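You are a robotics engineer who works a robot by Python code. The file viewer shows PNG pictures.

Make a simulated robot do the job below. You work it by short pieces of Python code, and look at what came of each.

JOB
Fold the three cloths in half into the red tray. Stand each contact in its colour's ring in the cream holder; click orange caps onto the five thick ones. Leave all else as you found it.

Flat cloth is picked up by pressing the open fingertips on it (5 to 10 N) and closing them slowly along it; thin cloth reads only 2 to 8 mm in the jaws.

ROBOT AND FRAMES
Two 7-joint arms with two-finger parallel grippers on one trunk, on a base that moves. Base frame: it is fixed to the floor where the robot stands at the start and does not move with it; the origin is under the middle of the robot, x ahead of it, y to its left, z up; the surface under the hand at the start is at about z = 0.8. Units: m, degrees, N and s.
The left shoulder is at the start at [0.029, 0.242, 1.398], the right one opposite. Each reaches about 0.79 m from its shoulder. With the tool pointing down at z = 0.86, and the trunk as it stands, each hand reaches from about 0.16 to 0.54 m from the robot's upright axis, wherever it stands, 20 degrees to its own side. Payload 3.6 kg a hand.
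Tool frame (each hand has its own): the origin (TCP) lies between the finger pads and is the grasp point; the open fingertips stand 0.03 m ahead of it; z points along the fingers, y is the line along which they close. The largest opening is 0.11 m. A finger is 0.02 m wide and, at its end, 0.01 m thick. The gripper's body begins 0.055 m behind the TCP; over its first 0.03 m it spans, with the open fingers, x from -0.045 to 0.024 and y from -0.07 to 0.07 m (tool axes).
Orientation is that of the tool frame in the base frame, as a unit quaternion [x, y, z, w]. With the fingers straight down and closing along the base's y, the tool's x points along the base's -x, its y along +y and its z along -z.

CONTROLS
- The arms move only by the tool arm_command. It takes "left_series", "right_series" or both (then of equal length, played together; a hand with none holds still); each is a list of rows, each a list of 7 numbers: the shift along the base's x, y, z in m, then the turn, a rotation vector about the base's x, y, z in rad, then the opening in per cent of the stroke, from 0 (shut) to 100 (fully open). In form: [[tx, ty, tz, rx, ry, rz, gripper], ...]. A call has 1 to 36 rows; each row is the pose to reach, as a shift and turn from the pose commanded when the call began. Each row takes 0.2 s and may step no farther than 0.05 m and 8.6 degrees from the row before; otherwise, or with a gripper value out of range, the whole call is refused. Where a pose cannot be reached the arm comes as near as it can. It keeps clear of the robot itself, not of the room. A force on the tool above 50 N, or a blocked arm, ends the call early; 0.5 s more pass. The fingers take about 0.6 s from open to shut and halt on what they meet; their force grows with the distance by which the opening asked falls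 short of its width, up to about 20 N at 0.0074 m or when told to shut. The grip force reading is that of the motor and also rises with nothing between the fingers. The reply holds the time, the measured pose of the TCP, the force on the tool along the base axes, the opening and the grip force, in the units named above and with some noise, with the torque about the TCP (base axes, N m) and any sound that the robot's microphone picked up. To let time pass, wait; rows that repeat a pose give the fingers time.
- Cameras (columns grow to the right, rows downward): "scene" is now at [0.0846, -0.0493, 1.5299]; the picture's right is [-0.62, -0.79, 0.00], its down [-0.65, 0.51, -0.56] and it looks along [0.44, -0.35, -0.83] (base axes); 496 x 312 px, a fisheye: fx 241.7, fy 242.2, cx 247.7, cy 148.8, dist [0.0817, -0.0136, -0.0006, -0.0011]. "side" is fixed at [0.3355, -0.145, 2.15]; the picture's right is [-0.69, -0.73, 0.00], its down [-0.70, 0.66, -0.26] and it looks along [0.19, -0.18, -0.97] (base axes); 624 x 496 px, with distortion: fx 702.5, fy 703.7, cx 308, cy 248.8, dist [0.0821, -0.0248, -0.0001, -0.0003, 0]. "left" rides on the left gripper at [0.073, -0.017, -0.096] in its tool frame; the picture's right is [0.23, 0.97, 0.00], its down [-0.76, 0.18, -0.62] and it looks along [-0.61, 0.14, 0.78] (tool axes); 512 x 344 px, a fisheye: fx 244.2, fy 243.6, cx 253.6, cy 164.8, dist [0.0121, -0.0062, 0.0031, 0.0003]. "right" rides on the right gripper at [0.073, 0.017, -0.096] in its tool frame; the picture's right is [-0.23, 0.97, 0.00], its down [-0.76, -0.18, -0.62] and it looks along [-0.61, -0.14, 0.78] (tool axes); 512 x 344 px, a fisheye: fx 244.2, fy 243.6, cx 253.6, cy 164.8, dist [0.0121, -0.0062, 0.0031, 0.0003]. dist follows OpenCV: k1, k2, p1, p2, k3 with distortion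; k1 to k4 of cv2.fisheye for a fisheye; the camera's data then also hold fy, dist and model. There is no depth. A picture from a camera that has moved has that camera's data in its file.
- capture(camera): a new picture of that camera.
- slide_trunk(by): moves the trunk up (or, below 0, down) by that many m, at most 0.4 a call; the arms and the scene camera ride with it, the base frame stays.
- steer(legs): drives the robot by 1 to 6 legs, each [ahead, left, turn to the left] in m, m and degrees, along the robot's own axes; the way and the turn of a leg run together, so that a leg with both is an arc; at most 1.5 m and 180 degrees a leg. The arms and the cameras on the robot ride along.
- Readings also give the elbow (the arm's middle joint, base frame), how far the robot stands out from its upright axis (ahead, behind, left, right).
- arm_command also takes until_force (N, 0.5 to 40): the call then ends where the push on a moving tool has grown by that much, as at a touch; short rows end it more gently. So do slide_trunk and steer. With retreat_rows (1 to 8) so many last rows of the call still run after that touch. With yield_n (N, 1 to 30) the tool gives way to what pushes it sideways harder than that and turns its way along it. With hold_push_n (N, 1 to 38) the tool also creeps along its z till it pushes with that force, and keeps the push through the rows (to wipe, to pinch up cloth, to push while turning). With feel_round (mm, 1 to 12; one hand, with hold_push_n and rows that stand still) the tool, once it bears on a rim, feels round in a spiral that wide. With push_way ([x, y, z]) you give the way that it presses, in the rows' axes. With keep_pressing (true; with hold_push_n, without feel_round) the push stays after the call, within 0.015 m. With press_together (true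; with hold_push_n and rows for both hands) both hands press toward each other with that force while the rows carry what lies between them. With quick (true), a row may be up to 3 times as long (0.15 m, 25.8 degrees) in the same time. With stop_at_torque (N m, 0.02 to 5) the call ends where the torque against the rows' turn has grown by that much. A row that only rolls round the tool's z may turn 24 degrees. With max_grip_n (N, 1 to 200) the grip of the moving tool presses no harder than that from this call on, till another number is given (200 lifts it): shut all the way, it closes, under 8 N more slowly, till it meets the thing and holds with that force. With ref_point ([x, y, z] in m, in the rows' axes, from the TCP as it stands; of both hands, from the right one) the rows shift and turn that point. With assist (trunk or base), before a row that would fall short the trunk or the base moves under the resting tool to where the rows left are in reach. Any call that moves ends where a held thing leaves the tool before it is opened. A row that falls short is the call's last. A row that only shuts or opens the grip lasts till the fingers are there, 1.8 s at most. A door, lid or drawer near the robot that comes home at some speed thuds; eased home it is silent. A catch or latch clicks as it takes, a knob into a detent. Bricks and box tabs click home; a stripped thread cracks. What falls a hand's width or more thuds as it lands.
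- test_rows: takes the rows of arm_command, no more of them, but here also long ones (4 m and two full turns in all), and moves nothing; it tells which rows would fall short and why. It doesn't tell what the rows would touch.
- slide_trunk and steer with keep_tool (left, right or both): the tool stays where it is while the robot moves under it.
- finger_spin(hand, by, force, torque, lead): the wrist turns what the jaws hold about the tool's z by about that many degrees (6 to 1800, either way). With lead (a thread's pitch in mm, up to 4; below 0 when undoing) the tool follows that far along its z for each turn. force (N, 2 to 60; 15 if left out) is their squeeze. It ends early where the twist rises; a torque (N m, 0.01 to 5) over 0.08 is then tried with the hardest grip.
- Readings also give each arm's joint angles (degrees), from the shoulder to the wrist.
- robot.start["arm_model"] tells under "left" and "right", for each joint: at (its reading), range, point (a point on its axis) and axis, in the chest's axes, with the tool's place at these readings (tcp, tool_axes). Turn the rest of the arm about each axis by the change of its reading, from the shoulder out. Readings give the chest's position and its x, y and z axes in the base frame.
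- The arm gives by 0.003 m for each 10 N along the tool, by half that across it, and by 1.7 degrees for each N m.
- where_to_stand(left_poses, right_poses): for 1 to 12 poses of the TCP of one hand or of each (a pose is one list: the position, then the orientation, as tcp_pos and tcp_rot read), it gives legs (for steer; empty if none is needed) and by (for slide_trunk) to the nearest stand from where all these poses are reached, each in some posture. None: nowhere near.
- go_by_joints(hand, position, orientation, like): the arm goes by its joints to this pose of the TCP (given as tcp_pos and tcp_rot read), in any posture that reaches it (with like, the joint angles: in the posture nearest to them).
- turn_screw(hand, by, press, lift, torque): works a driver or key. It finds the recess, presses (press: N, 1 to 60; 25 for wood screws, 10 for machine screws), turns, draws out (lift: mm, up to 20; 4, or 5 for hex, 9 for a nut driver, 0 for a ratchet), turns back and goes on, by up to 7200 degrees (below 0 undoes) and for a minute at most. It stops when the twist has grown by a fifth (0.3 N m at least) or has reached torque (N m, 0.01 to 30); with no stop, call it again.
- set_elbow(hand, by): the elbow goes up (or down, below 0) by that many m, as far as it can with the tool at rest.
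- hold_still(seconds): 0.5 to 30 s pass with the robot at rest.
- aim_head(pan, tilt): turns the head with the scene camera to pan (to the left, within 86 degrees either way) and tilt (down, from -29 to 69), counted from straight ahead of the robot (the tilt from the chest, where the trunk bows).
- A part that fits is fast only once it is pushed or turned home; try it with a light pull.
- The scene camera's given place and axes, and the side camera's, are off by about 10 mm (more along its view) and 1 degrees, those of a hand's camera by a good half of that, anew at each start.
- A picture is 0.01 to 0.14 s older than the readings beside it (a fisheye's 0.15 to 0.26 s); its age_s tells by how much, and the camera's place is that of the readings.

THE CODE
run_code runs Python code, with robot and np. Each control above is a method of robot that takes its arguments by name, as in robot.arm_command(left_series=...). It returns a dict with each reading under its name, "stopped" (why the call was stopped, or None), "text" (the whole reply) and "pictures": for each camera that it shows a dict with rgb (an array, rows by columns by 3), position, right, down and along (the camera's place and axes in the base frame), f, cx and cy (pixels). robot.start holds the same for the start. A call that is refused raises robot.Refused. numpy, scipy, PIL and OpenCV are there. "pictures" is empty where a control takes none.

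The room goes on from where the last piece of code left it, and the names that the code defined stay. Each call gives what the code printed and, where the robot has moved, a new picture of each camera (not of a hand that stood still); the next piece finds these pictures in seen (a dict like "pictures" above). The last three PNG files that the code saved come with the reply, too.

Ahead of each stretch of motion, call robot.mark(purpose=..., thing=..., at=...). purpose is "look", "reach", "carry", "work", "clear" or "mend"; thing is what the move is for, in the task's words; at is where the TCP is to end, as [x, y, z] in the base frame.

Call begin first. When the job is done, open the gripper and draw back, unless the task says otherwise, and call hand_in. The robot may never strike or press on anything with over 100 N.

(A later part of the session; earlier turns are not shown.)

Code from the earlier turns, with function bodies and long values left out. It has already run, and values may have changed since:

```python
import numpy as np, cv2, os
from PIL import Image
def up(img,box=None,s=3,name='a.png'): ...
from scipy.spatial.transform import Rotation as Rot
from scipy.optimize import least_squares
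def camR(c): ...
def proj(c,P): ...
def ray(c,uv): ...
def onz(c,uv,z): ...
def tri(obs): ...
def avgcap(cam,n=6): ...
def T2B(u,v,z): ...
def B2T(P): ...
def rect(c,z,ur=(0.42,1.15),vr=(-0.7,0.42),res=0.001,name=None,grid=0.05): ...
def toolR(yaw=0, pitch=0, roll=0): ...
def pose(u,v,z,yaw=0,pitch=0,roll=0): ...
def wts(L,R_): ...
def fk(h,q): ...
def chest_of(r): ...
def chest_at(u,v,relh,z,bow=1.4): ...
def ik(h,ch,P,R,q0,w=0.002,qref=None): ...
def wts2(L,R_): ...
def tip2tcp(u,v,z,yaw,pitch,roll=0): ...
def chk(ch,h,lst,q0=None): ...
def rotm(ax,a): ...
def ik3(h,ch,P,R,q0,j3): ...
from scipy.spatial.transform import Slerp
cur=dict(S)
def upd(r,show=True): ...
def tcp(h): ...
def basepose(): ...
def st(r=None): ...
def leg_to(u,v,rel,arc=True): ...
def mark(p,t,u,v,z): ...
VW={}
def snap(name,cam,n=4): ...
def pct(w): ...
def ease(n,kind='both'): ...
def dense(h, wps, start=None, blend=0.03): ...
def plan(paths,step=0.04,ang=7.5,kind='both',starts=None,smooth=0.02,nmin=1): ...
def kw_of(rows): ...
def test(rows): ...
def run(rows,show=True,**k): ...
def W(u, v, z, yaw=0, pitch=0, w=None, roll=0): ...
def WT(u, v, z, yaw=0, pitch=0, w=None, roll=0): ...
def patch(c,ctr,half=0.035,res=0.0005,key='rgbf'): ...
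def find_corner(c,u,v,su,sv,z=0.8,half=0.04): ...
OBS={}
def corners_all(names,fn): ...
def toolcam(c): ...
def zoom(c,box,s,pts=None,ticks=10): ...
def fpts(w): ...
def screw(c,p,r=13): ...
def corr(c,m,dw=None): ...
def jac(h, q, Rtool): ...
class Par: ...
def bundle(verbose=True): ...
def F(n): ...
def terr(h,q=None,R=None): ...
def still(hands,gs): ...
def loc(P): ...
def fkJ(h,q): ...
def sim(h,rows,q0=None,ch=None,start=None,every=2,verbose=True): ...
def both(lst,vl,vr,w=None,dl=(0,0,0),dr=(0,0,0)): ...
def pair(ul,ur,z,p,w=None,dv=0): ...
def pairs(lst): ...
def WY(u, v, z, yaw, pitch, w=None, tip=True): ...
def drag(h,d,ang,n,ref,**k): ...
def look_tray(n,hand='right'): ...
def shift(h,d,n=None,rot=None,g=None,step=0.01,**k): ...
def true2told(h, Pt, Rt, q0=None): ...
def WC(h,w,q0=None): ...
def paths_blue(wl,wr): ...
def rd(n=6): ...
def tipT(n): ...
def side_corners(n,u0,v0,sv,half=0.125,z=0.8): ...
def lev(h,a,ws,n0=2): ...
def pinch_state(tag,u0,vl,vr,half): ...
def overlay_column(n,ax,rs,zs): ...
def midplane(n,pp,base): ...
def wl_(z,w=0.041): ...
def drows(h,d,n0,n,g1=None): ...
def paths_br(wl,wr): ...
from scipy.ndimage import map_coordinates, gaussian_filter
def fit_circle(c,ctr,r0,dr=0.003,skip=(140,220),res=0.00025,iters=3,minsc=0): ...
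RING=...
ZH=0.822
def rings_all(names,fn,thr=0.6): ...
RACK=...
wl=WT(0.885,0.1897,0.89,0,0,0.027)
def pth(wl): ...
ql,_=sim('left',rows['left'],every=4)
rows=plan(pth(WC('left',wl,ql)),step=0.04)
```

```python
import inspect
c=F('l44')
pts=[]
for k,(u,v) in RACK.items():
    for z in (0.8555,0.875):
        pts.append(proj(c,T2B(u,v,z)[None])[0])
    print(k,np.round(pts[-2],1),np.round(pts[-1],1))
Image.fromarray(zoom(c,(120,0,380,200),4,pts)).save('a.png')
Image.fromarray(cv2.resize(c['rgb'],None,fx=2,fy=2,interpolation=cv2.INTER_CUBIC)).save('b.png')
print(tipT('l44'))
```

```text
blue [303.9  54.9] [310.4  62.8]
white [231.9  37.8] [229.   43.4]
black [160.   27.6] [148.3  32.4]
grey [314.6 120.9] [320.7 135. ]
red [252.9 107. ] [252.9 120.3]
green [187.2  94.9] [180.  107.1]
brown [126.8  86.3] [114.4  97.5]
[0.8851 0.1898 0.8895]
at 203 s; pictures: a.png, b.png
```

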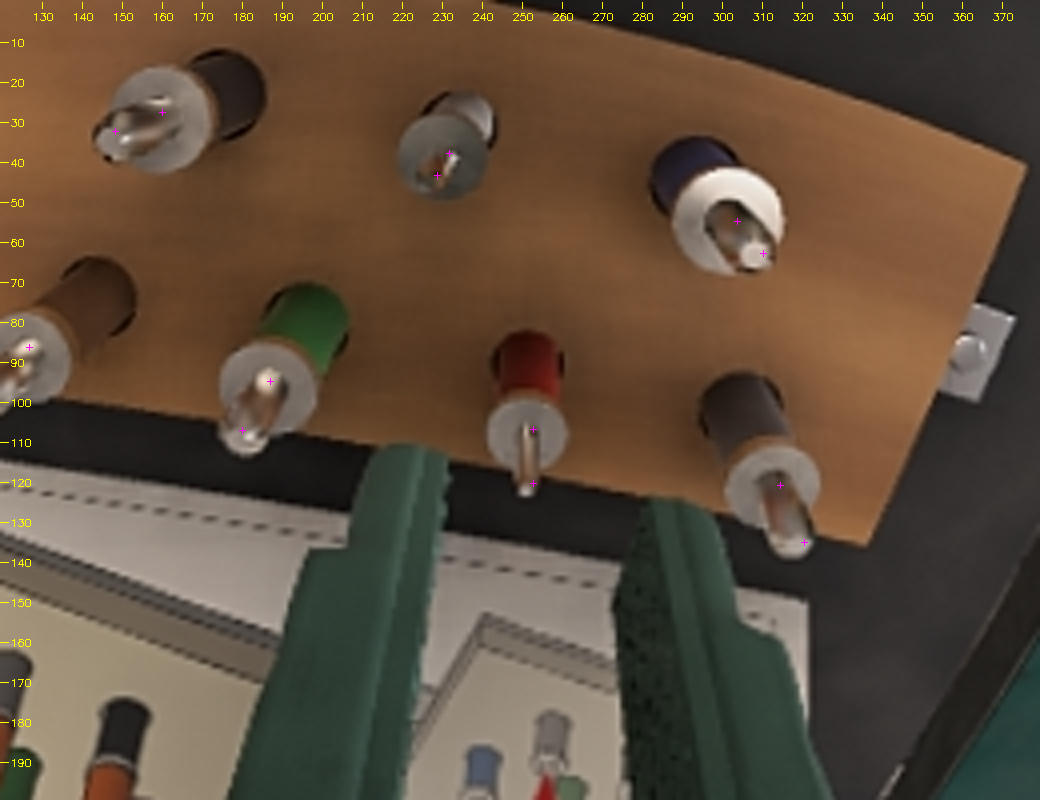

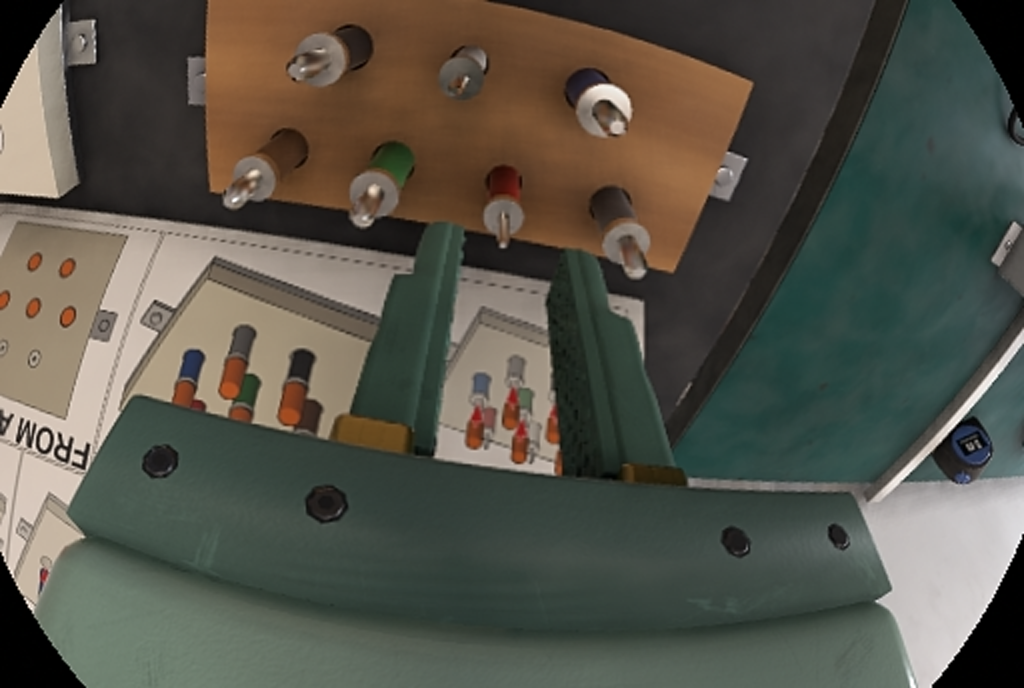

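```python
c=F('l44')
ims=[]
for k,(u,v) in RACK.items():
    r0=0.0065 if k in('red','white') else 0.008
    P,r,fr,vis=fit_circle(c,(u,v-0.001,0.8555),r0,dr=0.002,skip=None)
    print(k,np.round(P,4),round(r,4),round(fr,2),np.round((np.array(P)[:2]-(u,v))*1000,1))
    ims.append(cv2.resize(vis,(260,260)))
ims.append(ims[0]*0)
Image.fromarray(np.vstack([np.hstack(ims[:4]),np.hstack(ims[4:])])).save('a.png')
print(terr('left'))
```

```text
blue [ 0.8595 -0.1179  0.8555] 0.0088 0.93 [  18.5 -330.4]
white [ 0.8428 -0.1601  0.8555] 0.007 0.82 [   1.8 -326.6]
black [ 0.8264 -0.2027  0.8555] 0.0087 0.85 [ -14.6 -323.2]
grey [ 0.9095 -0.1129  0.8555] 0.0088 0.83 [  24.5 -348.4]
red [ 0.8928 -0.1554  0.8555] 0.007 0.85 [   7.8 -345.1]
green [ 0.8762 -0.1979  0.8555] 0.0088 0.88 [  -8.8 -341.6]
brown [ 0.8597 -0.2404  0.8555] 0.0088 0.85 [ -25.3 -338.4]
(array([ 0.0012, -0.0019,  0.0003]), array([-0.3128, -0.244 ,  0.0986]))
at 203 s; pictures: a.png
```

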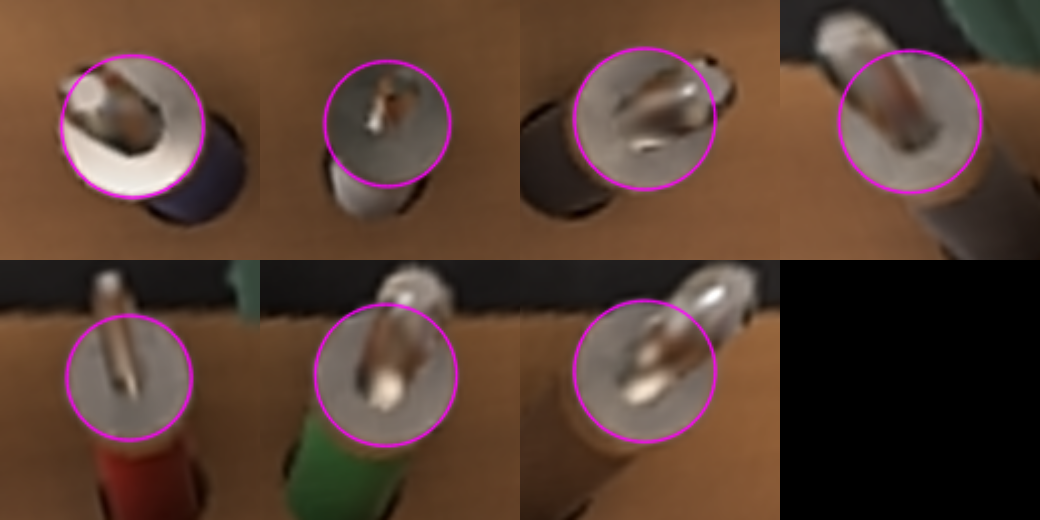

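```python
c=F('l44');RK={}
for k,(u,v) in RACK.items():
    r0=0.007 if k in('red','white') else 0.0088
    P,r,fr,vis=fit_circle(c,(u,v-0.001,0.8555),r0,dr=0.0015,skip=None)
    RK[k]=B2T(np.array(P))[:2];print(k,RK[k].round(4),round(r,4),round(fr,2),np.round((RK[k]-(u,v))*1000,1))
u,v=RK['red']
wp=WC('left',WT(u,v,0.834,0,0,0.0266))
print(B2T(wp[0]))
rows=plan({'left':[wp]},step=0.02)
print(rows['left'].round(4))
mark('reach','red contact',*B2T(wp[0]))
r=run(rows,until_force=8)
snap('l45','left',3)
Image.fromarray(zoom(F('l45'),(150,20,360,200),5)).save('a.png')
```

```text
blue [0.8414 0.2112] 0.0088 0.93 [ 0.4 -1.3]
white [0.8417 0.1658] 0.0071 0.87 [ 0.7 -0.7]
black [0.8424 0.1202] 0.0087 0.92 [ 1.4 -0.3]
grey [0.8861 0.2346] 0.0088 0.87 [ 1.1 -0.9]
red [0.8864 0.1888] 0.007 0.88 [ 1.4 -0.9]
green [0.8869 0.1433] 0.0087 0.9 [ 1.9 -0.4]
brown [0.8873 0.0977] 0.0087 0.93 [ 2.3 -0.3]
[0.8851 0.1907 0.8637]
[[ 0.0001 -0.0002 -0.011  -0.0008  0.      0.0001 24.4734]
 [ 0.0004 -0.0006 -0.0277 -0.0021  0.0001  0.0003 24.3636]
 [ 0.0006 -0.0009 -0.0445 -0.0033  0.0001  0.0004 24.2539]
 [ 0.0007 -0.0011 -0.0555 -0.0041  0.0002  0.0006 24.1818]]
  * left joints allow a turn about the tool's z of : [210.0, -130.0]
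t 205.3 base [  0.328  -0.195 -12.2  ] chest [ 0.357 -0.199  1.269] bow 4.8 out [0.52, 0.32, 0.55, 0.3]
  left tcp [0.8848 0.19   0.8639] z [-0.006  0.009 -1.   ] x [-1.     0.004  0.006] w 0.0266 gf 0.1 F [ 0.2  0.3 -0.2] 
      elbow [0.6   0.224 1.09 ] q [34.0, 47.8, -25.2, 68.5, 85.3, -105.2, 44.7]
  right tcp [ 0.7041 -0.4572  0.9809] z [ 0.543  0.003 -0.84 ] x [-0.216 -0.966 -0.143] w 0.0354 gf 0.1 F [ 0.1  0.7 -0.3] 
      elbow [ 0.376 -0.444  0.959] q [8.8, -0.3, -8.4, 130.7, 137.2, 127.3, 57.3]
at 205 s; pictures: scene, left, side, a.png
```

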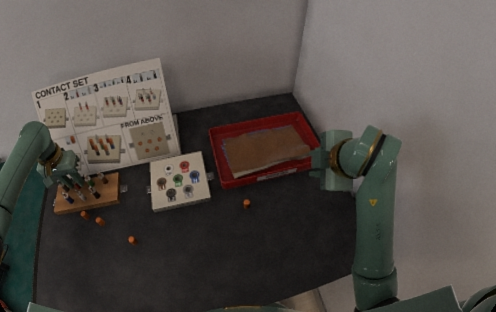

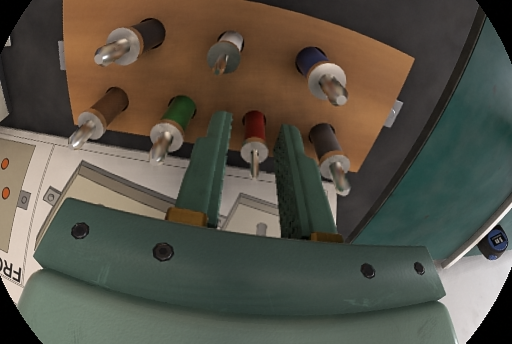

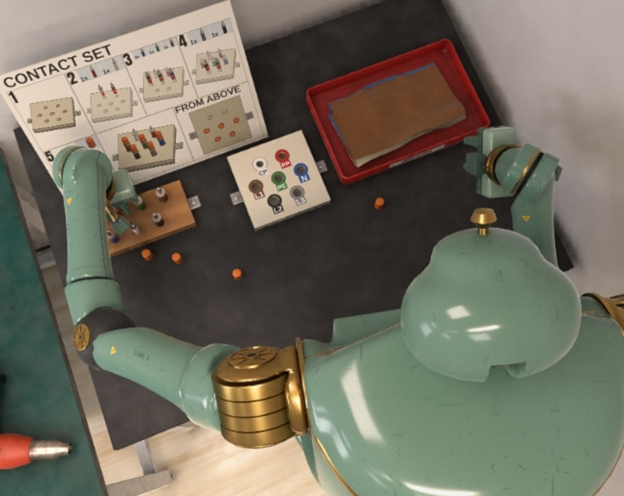

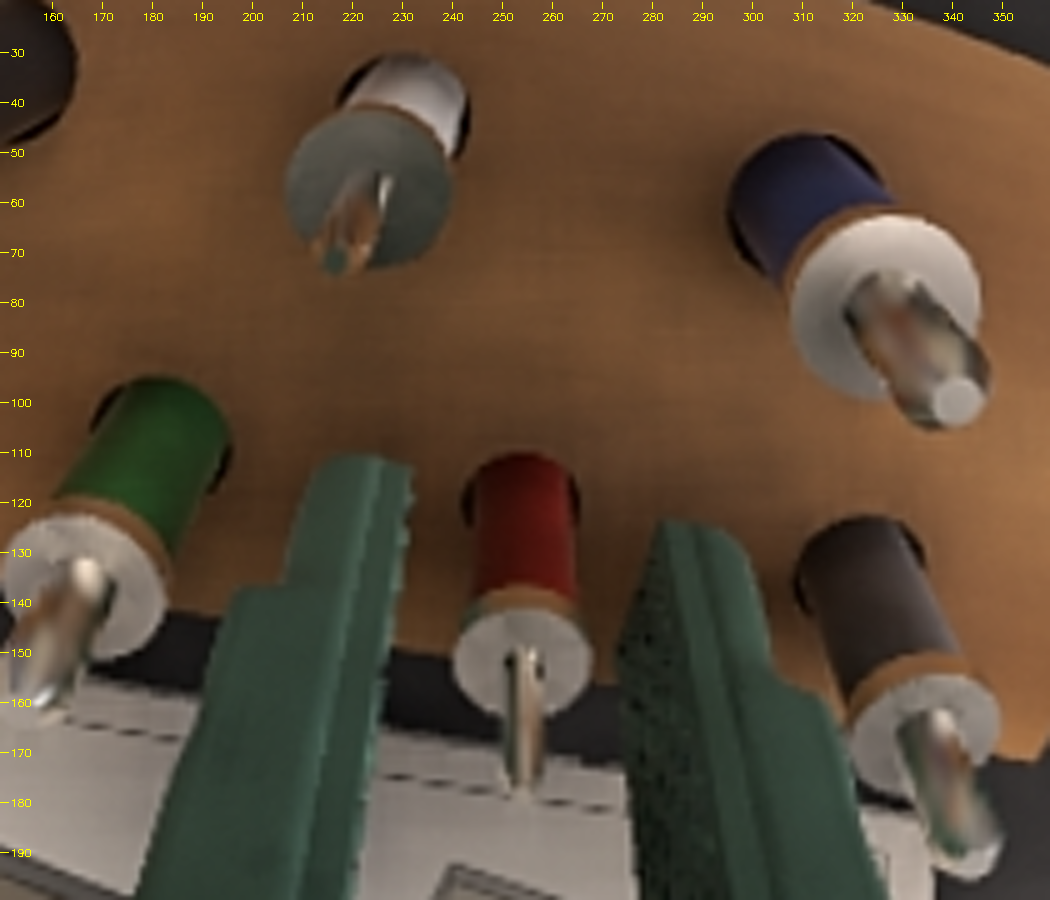

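```python
def collar_tri(k,names,z0=0.8555,guess=None):
    obs=[];u,v=guess if guess is not None else RK[k]
    for n in names:
        c=F(n);r0=0.007 if k in('red','white') else 0.0088
        P,r,fr,vis=fit_circle(c,(u,v,z0),r0,dr=0.002,skip=None)
        obs.append((c,proj(c,np.array(P)[None])[0]));print('  ',k,n,B2T(np.array(P)).round(4),round(r,4),round(fr,2))
    P,e=tri(obs);return B2T(P),e
for k in RK:
    P,e=collar_tri(k,['l44','l45']);print(k,P.round(4),e)
print(tipT('l45'))
```

```text
blue l44 [0.8414 0.2112 0.8555] 0.0088 0.92
   blue l45 [0.8409 0.2105 0.8555] 0.0086 0.87
blue [0.8423 0.2125 0.8502] [array([ 0.1, -0.1]), array([-0.1,  0.1])]
   white l44 [0.8417 0.1658 0.8555] 0.007 0.82
   white l45 [0.8408 0.1659 0.8555] 0.0069 0.82
white [0.8435 0.1653 0.8451] [array([0., 0.]), array([-0., -0.])]
   black l44 [0.8424 0.1202 0.8555] 0.0087 0.83
   black l45 [0.8418 0.1213 0.8555] 0.0085 0.85
black [0.8436 0.118  0.8491] [array([-0., -0.]), array([0., 0.])]
   grey l44 [0.8861 0.2346 0.8555] 0.0088 0.85
   grey l45 [0.8843 0.2332 0.8555] 0.0085 0.88
grey [0.8891 0.2374 0.8487] [array([ 0.2, -0.1]), array([-0.2,  0.1])]
   red l44 [0.8864 0.1888 0.8555] 0.007 0.83
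   red l45 [0.8847 0.1885 0.8555] 0.0068 0.93
red [0.8895 0.1896 0.8487] [array([ 0.1, -0. ]), array([-0.2,  0. ])]
   green l44 [0.8869 0.1433 0.8555] 0.0088 0.9
   green l45 [0.8852 0.144  0.8555] 0.0085 0.83
green [0.8902 0.1419 0.8484] [array([0., 0.]), array([-0.1, -0. ])]
   brown l44 [0.8873 0.0977 0.8555] 0.0087 0.85
   brown l45 [0.8856 0.0995 0.8555] 0.0085 0.85
brown [0.8908 0.0941 0.8482] [array([-0., -0.]), array([0., 0.])]
[0.886  0.1882 0.8342]
at 205 s; pictures: none, as the robot has not moved
```

```python
TR={'blue':(0.8423,0.2125),'white':(0.8435,0.1653),'black':(0.8436,0.118),'grey':(0.8891,0.2374),'red':(0.8895,0.1896),'green':(0.8902,0.1419),'brown':(0.8908,0.0941)}
def show2(n,s=None,sz=500):
    c=F(n)
    A=proj(c,np.array([T2B(u,v,0.8555) for u,v in RK.values()]));Bq=proj(c,np.array([T2B(u,v,0.8485) for u,v in TR.values()]))
    x0,y0=(A.min(0)-14).astype(int).clip(0);x1,y1=(A.max(0)+14).astype(int)
    x1=min(x1,c['rgb'].shape[1]);y1=min(y1,c['rgb'].shape[0])
    if x1-x0<20 or y1-y0<20: return None
    s=sz/max(x1-x0,y1-y0)
    im=cv2.resize(c['rgb'][y0:y1,x0:x1],None,fx=s,fy=s,interpolation=cv2.INTER_CUBIC).copy()
    for pts,col in((A,(255,0,255)),(Bq,(0,255,255))):
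        for p in pts: cv2.drawMarker(im,(int(round((p[0]-x0+.5)*s-.5)),int(round((p[1]-y0+.5)*s-.5))),col,cv2.MARKER_CROSS,7,1)
    cv2.putText(im,n,(5,15),0,0.5,(255,255,0),1)
    out=np.zeros((sz,sz,3),np.uint8);out[:im.shape[0],:im.shape[1]]=im[:sz,:sz];return out
for n in ['s43','s3','l43','l42','l1','l2','l3','sc39','l40','l41']:
    c=F(n);print(n,B2T(np.array(c['position'])).round(3),proj(c,T2B(0.865,0.165,0.85)[None]).round(0))
ims=[show2(n) for n in ['s43','s3','l43','l3','l2','l1']];ims=[i if i is not None else np.zeros((500,500,3),np.uint8) for i in ims]
Image.fromarray(np.vstack([np.hstack(ims[:3]),np.hstack(ims[3:])])).save('a.png')
```

```text
s43 [ 0.364 -0.01   2.144] [[130. 215.]]
s3 [ 0.364 -0.01   2.144] [[130. 215.]]
l43 [ 0.738 -0.246  1.001] [[ 389. -298.]]
l42 [ 0.587 -0.275  0.92 ] [[ 658. -198.]]
l1 [0.46  0.075 1.126] [[223. 238.]]
l2 [0.597 0.315 1.11 ] [[400. 163.]]
l3 [0.597 0.315 0.981] [[439. 229.]]
sc39 [ 0.462 -0.227  1.404] [[ 80. 187.]]
l40 [ 0.587 -0.276  0.927] [[ 652. -192.]]
l41 [ 0.587 -0.275  0.921] [[ 659. -198.]]
at 205 s; pictures: a.png
```

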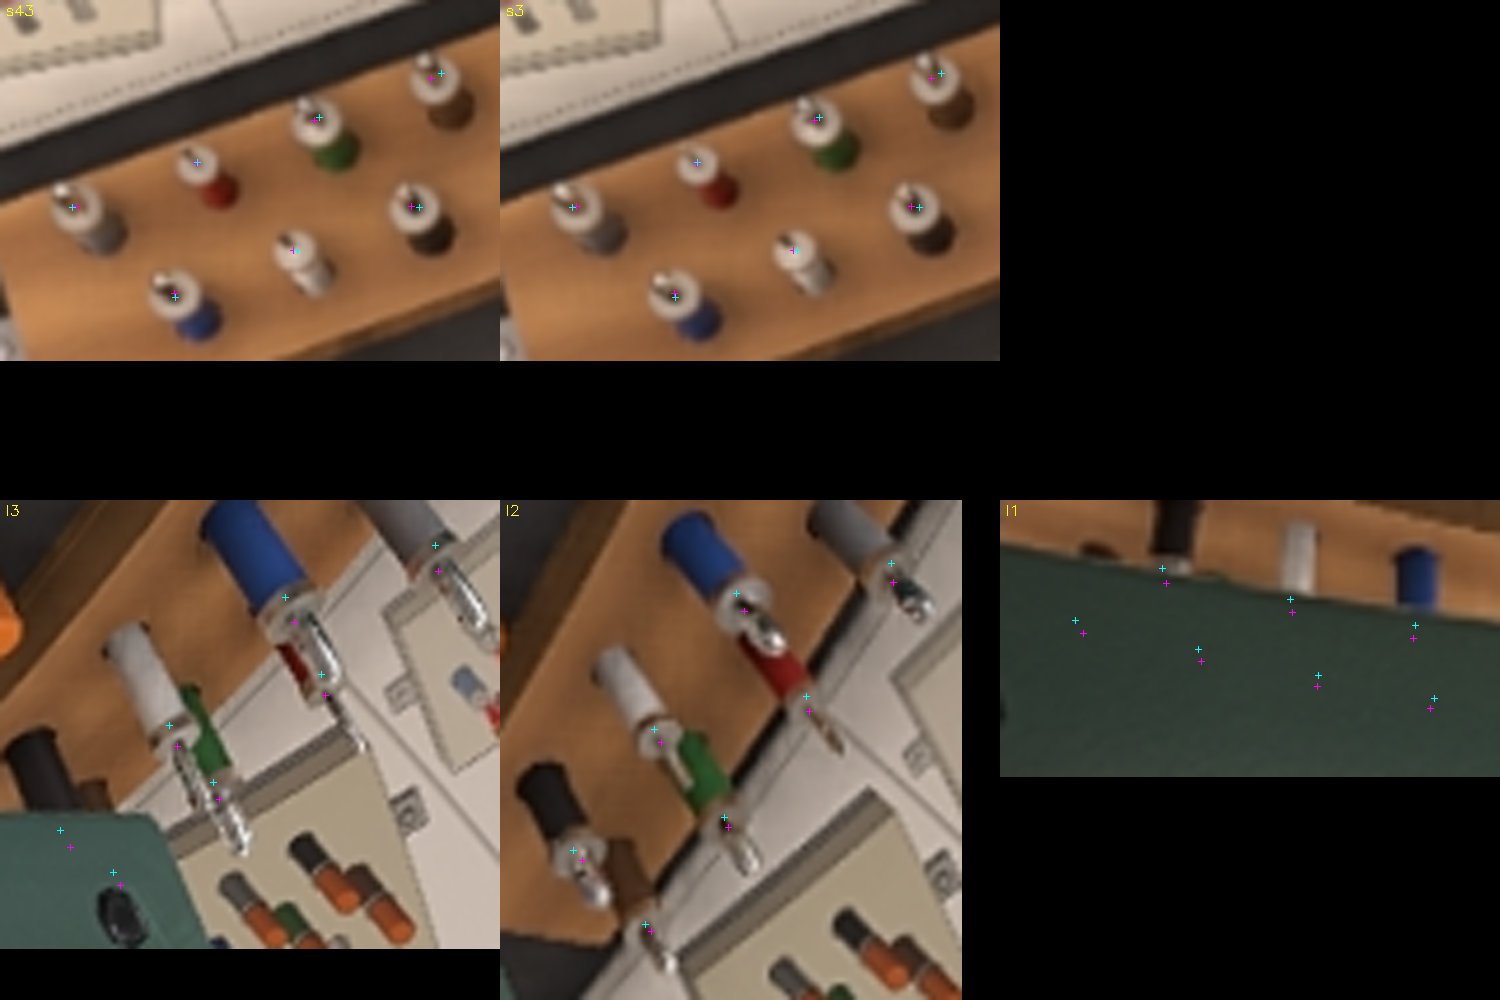

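```python
ims=[];NEW={}
for n in ['l44','l45','s43','l2']:
    row=[]
    for k,(u,v) in RK.items():
        c=F(n);r0=0.007 if k in('red','white') else 0.0088
        P,r,fr,vis=fit_circle(c,(u,v,0.8555),r0,dr=0.0025,skip=None)
        print(n,k,B2T(np.array(P)).round(4),round(r,4),round(fr,2))
        NEW[(n,k)]=(proj(c,np.array(P)[None])[0],r,fr)
        row.append(cv2.resize(vis,(200,200)))
    ims.append(np.hstack(row))
Image.fromarray(np.vstack(ims)).save('a.png')
print([k for k in OBS if 'ring' in k[1]])
```

```text
l44 blue [0.8414 0.2112 0.8555] 0.0088 0.9
l44 white [0.8417 0.1658 0.8555] 0.007 0.83
l44 black [0.8424 0.1202 0.8555] 0.0087 0.8
l44 grey [0.8861 0.2346 0.8555] 0.0088 0.85
l44 red [0.8864 0.1888 0.8555] 0.007 0.83
l44 green [0.8869 0.1433 0.8555] 0.0088 0.92
l44 brown [0.8873 0.0977 0.8555] 0.0087 0.82
l45 blue [0.8409 0.2105 0.8555] 0.0086 0.88
l45 white [0.8408 0.1659 0.8555] 0.0069 0.82
l45 black [0.8419 0.1213 0.8555] 0.0085 0.85
l45 grey [0.8843 0.2332 0.8555] 0.0085 0.87
l45 red [0.8847 0.1885 0.8555] 0.0068 0.93
l45 green [0.8852 0.144  0.8555] 0.0085 0.83
l45 brown [0.8856 0.0995 0.8555] 0.0085 0.87
s43 blue [0.841  0.2113 0.8555] 0.0089 0.55
s43 white [0.8413 0.1654 0.8555] 0.0069 0.63
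s43 black [0.8414 0.1194 0.8555] 0.009 0.6
s43 grey [0.8853 0.2347 0.8555] 0.0087 0.52
s43 red [0.8856 0.1886 0.8555] 0.0071 0.8
s43 green [0.8858 0.1429 0.8555] 0.0089 0.53
s43 brown [0.8865 0.0969 0.8555] 0.0089 0.6
l2 blue [0.8405 0.2127 0.8555] 0.0086 0.78
l2 white [0.8408 0.1668 0.8555] 0.0068 0.78
l2 black [0.8412 0.121  0.8555] 0.0085 0.65
l2 grey [0.886  0.2351 0.8555] 0.0095 0.52
l2 red [0.886  0.1893 0.8555] 0.0077 0.37
l2 green [0.8852 0.1438 0.8555] 0.0088 0.47
l2 brown [0.8856 0.0987 0.8555] 0.0091 0.55
[('s1', 'ringred'), ('s1', 'ringbrown'), ('s1', 'ringgreen'), ('s1', 'ringblue'), ('s1', 'ringblack'), ('l5', 'ringwhite'), ('l5', 'ringred'), ('l5', 'ringblack'), ('l10', 'ringred'), ('l10', 'ringbrown'), ('l10', 'ringgreen'), ('l10', 'ringblue'), ('l10', 'ringblack'), ('l10', 'ringgrey'), ('l18', 'ringblack'), ('l24', 'ringred'), ('l24', 'ringbrown'), ('l36', 'ringwhite'), ('r1', 'ringblue'), ('r2', 'ringbrown'), ('r5', 'ringblack')]
at 205 s; pictures: a.png
```

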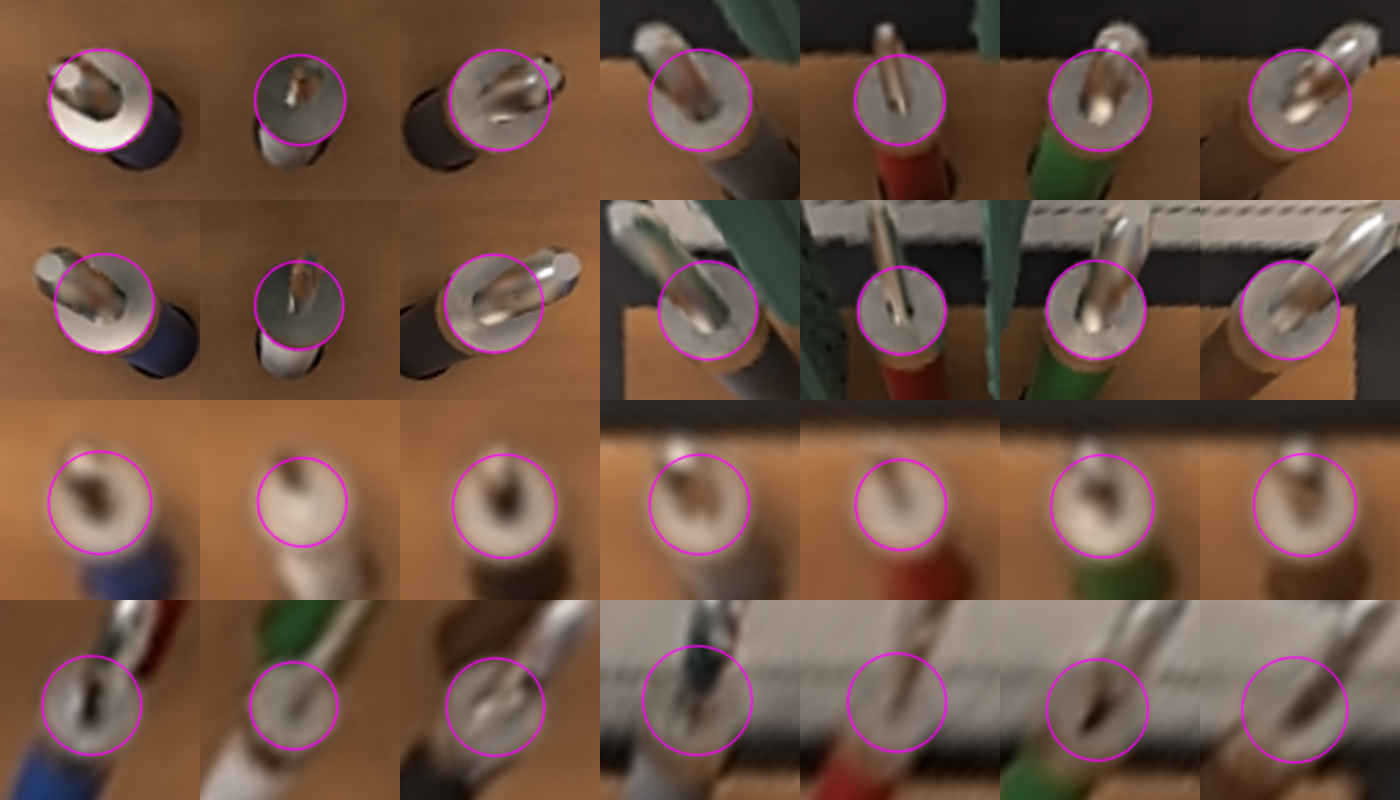

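```python
r=robot.capture(camera='left');print({k:v for k,v in r.items() if k not in('pictures','text')},{k:v for k,v in r['pictures']['left'].items() if k!='rgb'})
snap('l46','left',4)
for k,(u,v) in RK.items():
    c=F('l46');r0=0.007 if k in('red','white') else 0.0088
    P,r,fr,vis=fit_circle(c,(u,v,0.8555),r0,dr=0.0025,skip=None)
    print(k,B2T(np.array(P)).round(4),round(r,4),round(fr,2))
print(cur['time'],tipT('l46'))
```

```text
{'stopped': None, 'taken': ''} {'position': array([ 0.8182, -0.1426,  0.9597]), 'right': array([0.1569, 0.9875, 0.0095]), 'down': array([ 0.7737, -0.1289,  0.6203]), 'along': array([ 0.6138, -0.0901, -0.7844]), 'f': 244.2, 'cx': 253.6, 'cy': 164.8, 'fy': 243.6, 'dist': array([ 0.0121, -0.0062,  0.0031,  0.0003]), 'model': 'fisheye', 'age_s': 0.246}
blue [0.8409 0.2105 0.8555] 0.0086 0.87
white [0.8408 0.1659 0.8555] 0.0069 0.8
black [0.8419 0.1213 0.8555] 0.0085 0.87
grey [0.8843 0.2333 0.8555] 0.0085 0.87
red [0.8847 0.1885 0.8555] 0.0068 0.93
green [0.8852 0.144  0.8555] 0.0085 0.83
brown [0.8856 0.0995 0.8555] 0.0085 0.87
205.3 [0.886  0.1882 0.8342]
at 205 s; pictures: none, as the robot has not moved
```

```python
r=run(still(['left'],[0,0,0]),max_grip_n=200)
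snap('l47','left',4)
for k,(u,v) in RK.items():
    c=F('l47');r0=0.007 if k in('red','white') else 0.0088
    P,r,fr,vis=fit_circle(c,(u,v,0.8555),r0,dr=0.0025,skip=None)
    print(k,B2T(np.array(P)).round(4),round(r,4),round(fr,2))
print(tipT('l47'))
Image.fromarray(zoom(F('l47'),(150,20,360,200),5)).save('a.png')
```

```text
* left_mean force : [0.13, 0.01, -0.14]
  * right_mean force : [0.26, 0.44, -0.25]
  * left joints allow a turn about the tool's z of : [210.0, -130.0]
t 206.3 base [  0.328  -0.195 -12.2  ] chest [ 0.357 -0.199  1.269] bow 4.8 out [0.52, 0.32, 0.55, 0.3]
  left tcp [0.8845 0.1904 0.8638] z [-0.006  0.009 -1.   ] x [-1.     0.004  0.006] w 0.0126 gf 20.4 F [ 0.  -0.1 -0.1] 
      elbow [0.6   0.225 1.09 ] q [33.9, 47.8, -25.2, 68.5, 85.3, -105.2, 44.7]
  right tcp [ 0.7042 -0.4571  0.9809] z [ 0.543  0.003 -0.84 ] x [-0.216 -0.966 -0.143] w 0.0354 gf 0.2 F [0.2 0.6 0.1] 
      elbow [ 0.376 -0.444  0.959] q [8.8, -0.3, -8.4, 130.7, 137.2, 127.3, 57.3]
blue [0.8415 0.2116 0.8555] 0.0087 0.85
white [0.8416 0.1663 0.8555] 0.0071 0.83
black [0.8426 0.1208 0.8555] 0.0087 0.88
grey [0.8857 0.2347 0.8555] 0.0087 0.87
red [0.8856 0.1888 0.8555] 0.0066 0.65
green [0.8867 0.144  0.8555] 0.0087 0.88
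brown [0.8872 0.0986 0.8555] 0.0087 0.8
[0.8858 0.1886 0.8341]
at 206 s; pictures: scene, left, side, a.png
```

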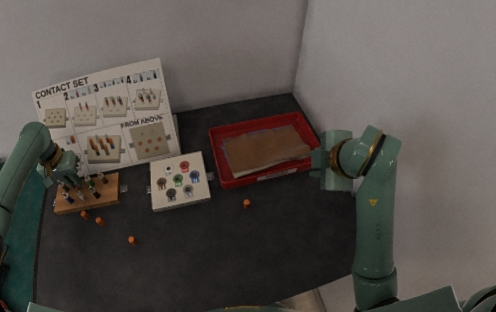

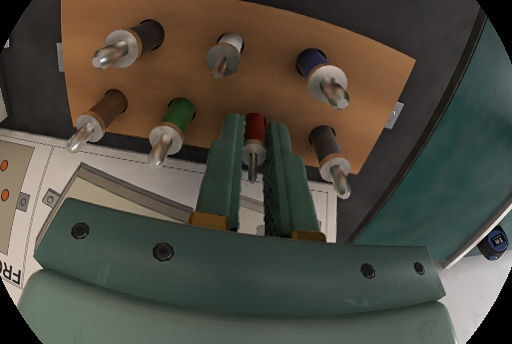

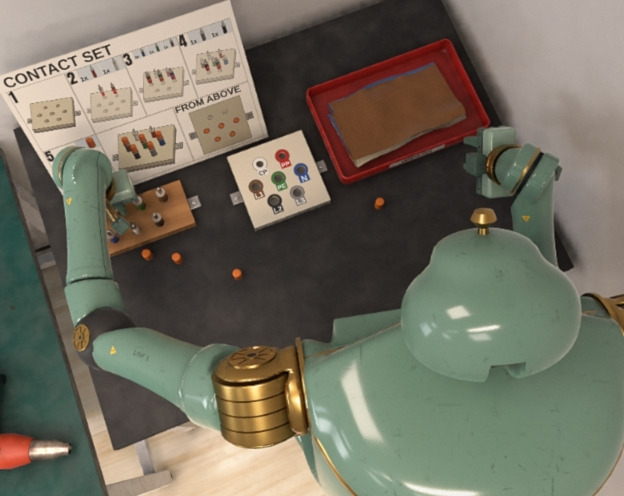

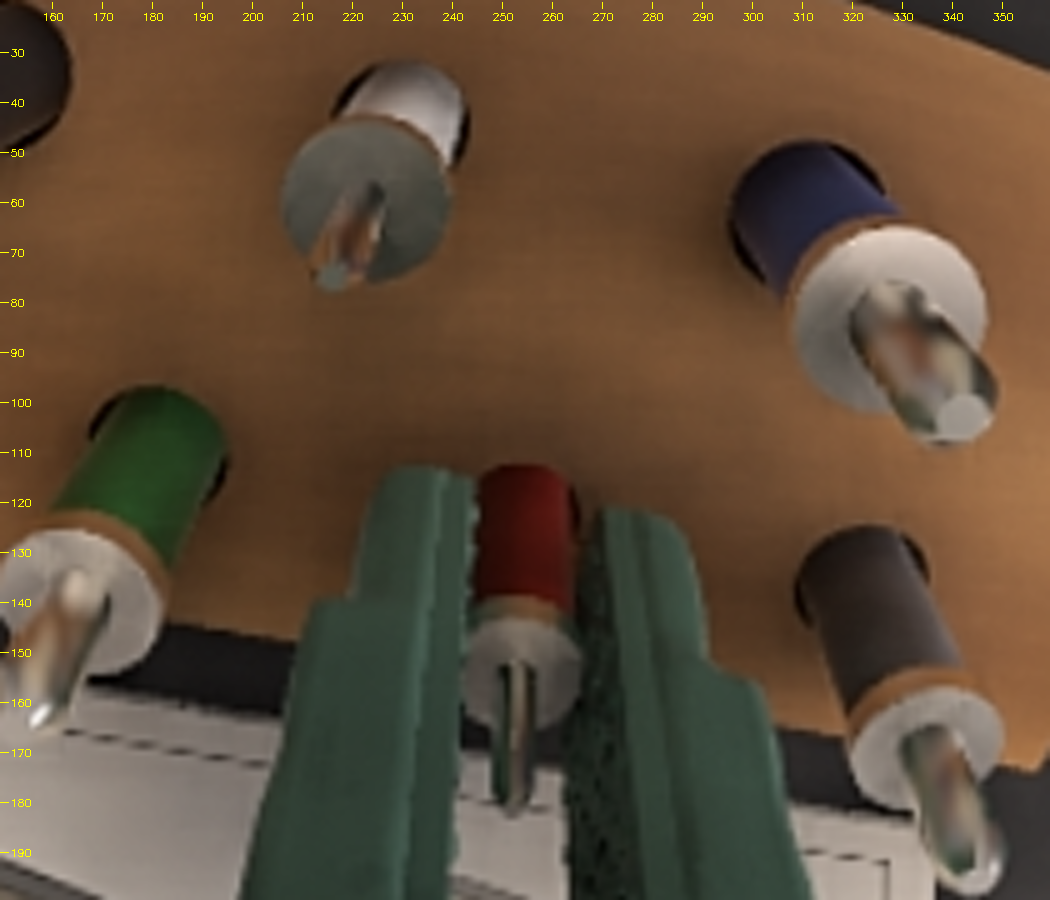

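```python
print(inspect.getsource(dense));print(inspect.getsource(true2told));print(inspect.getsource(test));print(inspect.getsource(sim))
def plan2(h,wps,steps,ang=7.5,hw0=0.7,kind='both',start=None,tail=0):
    P,R,G=dense(h,wps,start);steps=np.array(steps,float)*np.ones(len(wps))
    cost=np.maximum(np.linalg.norm(np.diff(P,axis=0),axis=1)/steps,np.degrees((R[1:]*R[:-1].inv()).magnitude())/ang).clip(1e-3)
    cs=np.r_[0,np.cumsum(cost)];n=max(1,int(np.ceil(cs[-1]+0.5)))
    pos=lambda ss:np.stack([np.interp(ss,cs,P[:,i]) for i in range(3)],-1)
    while True:
        wts=np.ones(n)
        if n>=3: wts[0]=0.6;wts[-1]=0.5
        s=np.cumsum(wts)/wts.sum()*cs[-1]
        hw=np.minimum(hw0,np.minimum(s,cs[-1]-s))
        Pp=np.mean([pos(s+hw*k) for k in np.linspace(-1,1,9)],0)
        Rr=Slerp(cs,R)(np.clip(s,0,cs[-1]));g=np.interp(s,cs,G)
        rows=np.c_[Pp-P[0],(Rr*R[0].inv()).as_rotvec(),g]
        dP=np.linalg.norm(np.diff(np.r_[[P[0]],Pp],axis=0),axis=1).max()
        allR=Rot.concatenate([R[0],Rr]);dA=np.degrees((allR[1:]*allR[:-1].inv()).magnitude()).max()
        if dP<=0.0495 and dA<=8.5: break
        n+=1
    if tail: rows=np.r_[rows,[rows[-1]]*tail]
    return {h:rows}
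def showrows(h,rows):
    P0=tcp(h)[0]
    for r in rows[h]: print('  ',B2T(P0+r[:3]).round(4),np.degrees(B2T(r[3:6])).round(1),round(r[6],1))
P0=B2T(tcp('left')[0]);R0=tcp('left')[1]
u,v=RING['red']
wps=[(T2B(P0[0],P0[1],0.895),R0,0),(T2B(P0[0],P0[1],0.935),R0,0),W(P0[0],0.165,0.962,w=0),W(0.886,0.06,0.962,w=0),W(u,v+0.025,0.925,w=0),WC('left',W(u,v,0.898,w=0))]
rows=plan2('left',wps,[0.014,0.03,0.035,0.045,0.045,0.025],tail=1)
showrows('left',rows);test(rows);print(sim('left',rows))
```

```text
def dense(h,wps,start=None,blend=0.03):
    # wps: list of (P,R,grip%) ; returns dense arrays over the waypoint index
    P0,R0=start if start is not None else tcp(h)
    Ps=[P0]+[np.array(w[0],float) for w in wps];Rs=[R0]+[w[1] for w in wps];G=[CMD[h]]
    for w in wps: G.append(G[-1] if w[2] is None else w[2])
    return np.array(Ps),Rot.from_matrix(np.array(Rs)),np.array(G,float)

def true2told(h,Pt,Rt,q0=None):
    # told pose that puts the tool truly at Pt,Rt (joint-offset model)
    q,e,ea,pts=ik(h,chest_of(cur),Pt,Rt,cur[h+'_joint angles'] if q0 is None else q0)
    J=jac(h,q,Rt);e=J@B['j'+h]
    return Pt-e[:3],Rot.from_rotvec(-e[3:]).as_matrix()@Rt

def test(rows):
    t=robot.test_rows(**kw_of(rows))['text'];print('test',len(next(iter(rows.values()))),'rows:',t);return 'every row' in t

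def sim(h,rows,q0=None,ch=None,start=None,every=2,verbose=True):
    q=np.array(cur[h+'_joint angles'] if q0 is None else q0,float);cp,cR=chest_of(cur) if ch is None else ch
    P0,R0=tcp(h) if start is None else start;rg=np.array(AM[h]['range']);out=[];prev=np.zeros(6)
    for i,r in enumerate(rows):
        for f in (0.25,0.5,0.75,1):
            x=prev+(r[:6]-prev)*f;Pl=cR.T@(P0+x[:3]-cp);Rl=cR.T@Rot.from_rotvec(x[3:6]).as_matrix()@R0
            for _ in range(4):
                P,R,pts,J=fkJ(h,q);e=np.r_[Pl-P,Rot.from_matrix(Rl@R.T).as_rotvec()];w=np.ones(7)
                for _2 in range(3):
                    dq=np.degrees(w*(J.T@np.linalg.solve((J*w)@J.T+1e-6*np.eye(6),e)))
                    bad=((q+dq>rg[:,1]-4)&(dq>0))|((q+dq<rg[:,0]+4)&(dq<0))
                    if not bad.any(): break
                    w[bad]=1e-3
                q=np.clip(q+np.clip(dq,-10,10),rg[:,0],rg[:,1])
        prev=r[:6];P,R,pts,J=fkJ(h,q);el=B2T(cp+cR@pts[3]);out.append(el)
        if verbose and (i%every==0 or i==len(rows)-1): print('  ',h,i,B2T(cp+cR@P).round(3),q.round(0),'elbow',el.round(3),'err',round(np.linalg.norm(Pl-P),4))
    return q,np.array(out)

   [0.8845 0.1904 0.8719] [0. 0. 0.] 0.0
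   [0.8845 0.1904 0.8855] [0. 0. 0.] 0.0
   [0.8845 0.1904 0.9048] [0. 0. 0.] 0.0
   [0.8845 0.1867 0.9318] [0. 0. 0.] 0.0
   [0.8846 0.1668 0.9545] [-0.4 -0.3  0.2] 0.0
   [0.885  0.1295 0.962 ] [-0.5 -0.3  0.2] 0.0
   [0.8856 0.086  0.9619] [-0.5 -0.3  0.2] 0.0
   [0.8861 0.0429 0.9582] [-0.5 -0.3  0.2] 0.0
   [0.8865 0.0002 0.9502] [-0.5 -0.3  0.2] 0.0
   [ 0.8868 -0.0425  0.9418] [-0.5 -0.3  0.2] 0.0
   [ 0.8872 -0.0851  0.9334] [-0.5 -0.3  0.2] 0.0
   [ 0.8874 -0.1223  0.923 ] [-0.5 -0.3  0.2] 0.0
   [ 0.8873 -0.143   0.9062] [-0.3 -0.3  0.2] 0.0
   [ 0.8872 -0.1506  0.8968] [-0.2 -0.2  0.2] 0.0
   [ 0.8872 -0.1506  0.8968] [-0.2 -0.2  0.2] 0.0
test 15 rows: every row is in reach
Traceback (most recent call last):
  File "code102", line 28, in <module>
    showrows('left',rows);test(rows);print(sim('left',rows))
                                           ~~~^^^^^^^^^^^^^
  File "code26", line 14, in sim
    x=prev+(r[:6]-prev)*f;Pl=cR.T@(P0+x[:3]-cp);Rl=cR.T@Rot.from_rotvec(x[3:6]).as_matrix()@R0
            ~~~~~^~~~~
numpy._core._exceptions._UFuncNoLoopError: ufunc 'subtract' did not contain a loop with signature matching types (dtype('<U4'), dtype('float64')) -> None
at 206 s; pictures: scene, side
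```

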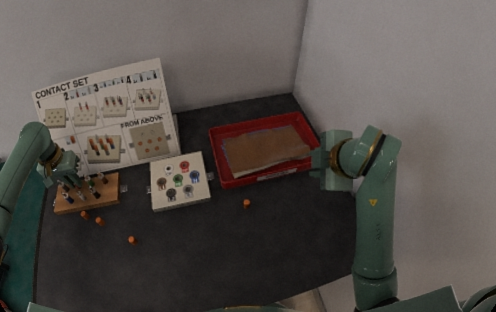

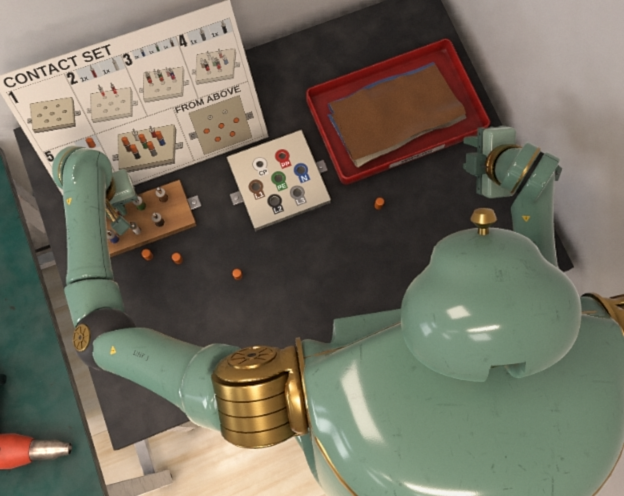

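```python
sim('left',rows['left'],every=4)
mark('carry','red contact',u,v,0.866)
r=run(rows)
snap('l48','left',4)
c=F('l48');print(tipT('l48'))
Image.fromarray(zoom(c,(150,0,360,200),5,proj(c,np.array([T2B(a,b,0.822) for a,b in RING.values()])))).save('a.png')
```

```text
left 0 [0.885 0.19  0.872] [  34.   48.  -25.   70.   86. -107.   46.] elbow [0.6   0.227 1.092] err 0.0
   left 4 [0.885 0.167 0.954] [  39.   54.  -27.   82.  100. -121.   62.] elbow [0.607 0.244 1.121] err 0.0
   left 8 [0.886 0.    0.95 ] [  48.   38.  -40.   86.   99. -128.   86.] elbow [0.653 0.166 1.097] err 0.0
   left 12 [ 0.887 -0.143  0.906] [  53.   17.  -47.   71.   85. -121.   88.] elbow [0.676 0.053 1.079] err 0.0
   left 14 [ 0.887 -0.151  0.897] [  53.   16.  -48.   69.   82. -119.   87.] elbow [0.675 0.045 1.077] err 0.0
  * left joints allow a turn about the tool's z of : [260.0, -110.0]
t 209.5 base [  0.328  -0.195 -12.2  ] chest [ 0.357 -0.199  1.269] bow 4.8 out [0.59, 0.32, 0.38, 0.3]
  left tcp [ 0.8875 -0.1512  0.8968] z [ 0.002 -0.002 -1.   ] x [-1.     0.    -0.002] w 0.0126 gf 19.8 F [-0.2 -0.1 -0.4] 
      elbow [0.675 0.046 1.076] q [52.4, 15.6, -47.0, 69.0, 82.2, -118.9, 86.8]
  right tcp [ 0.7042 -0.4573  0.9808] z [ 0.543  0.003 -0.84 ] x [-0.216 -0.966 -0.143] w 0.0354 gf 0.0 F [ 0.1  0.5 -0.2] 
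      elbow [ 0.376 -0.444  0.958] q [8.8, -0.2, -8.4, 130.8, 137.1, 127.4, 57.3]
[ 0.888  -0.1537  0.8679]
at 210 s; pictures: scene, left, side, a.png
```

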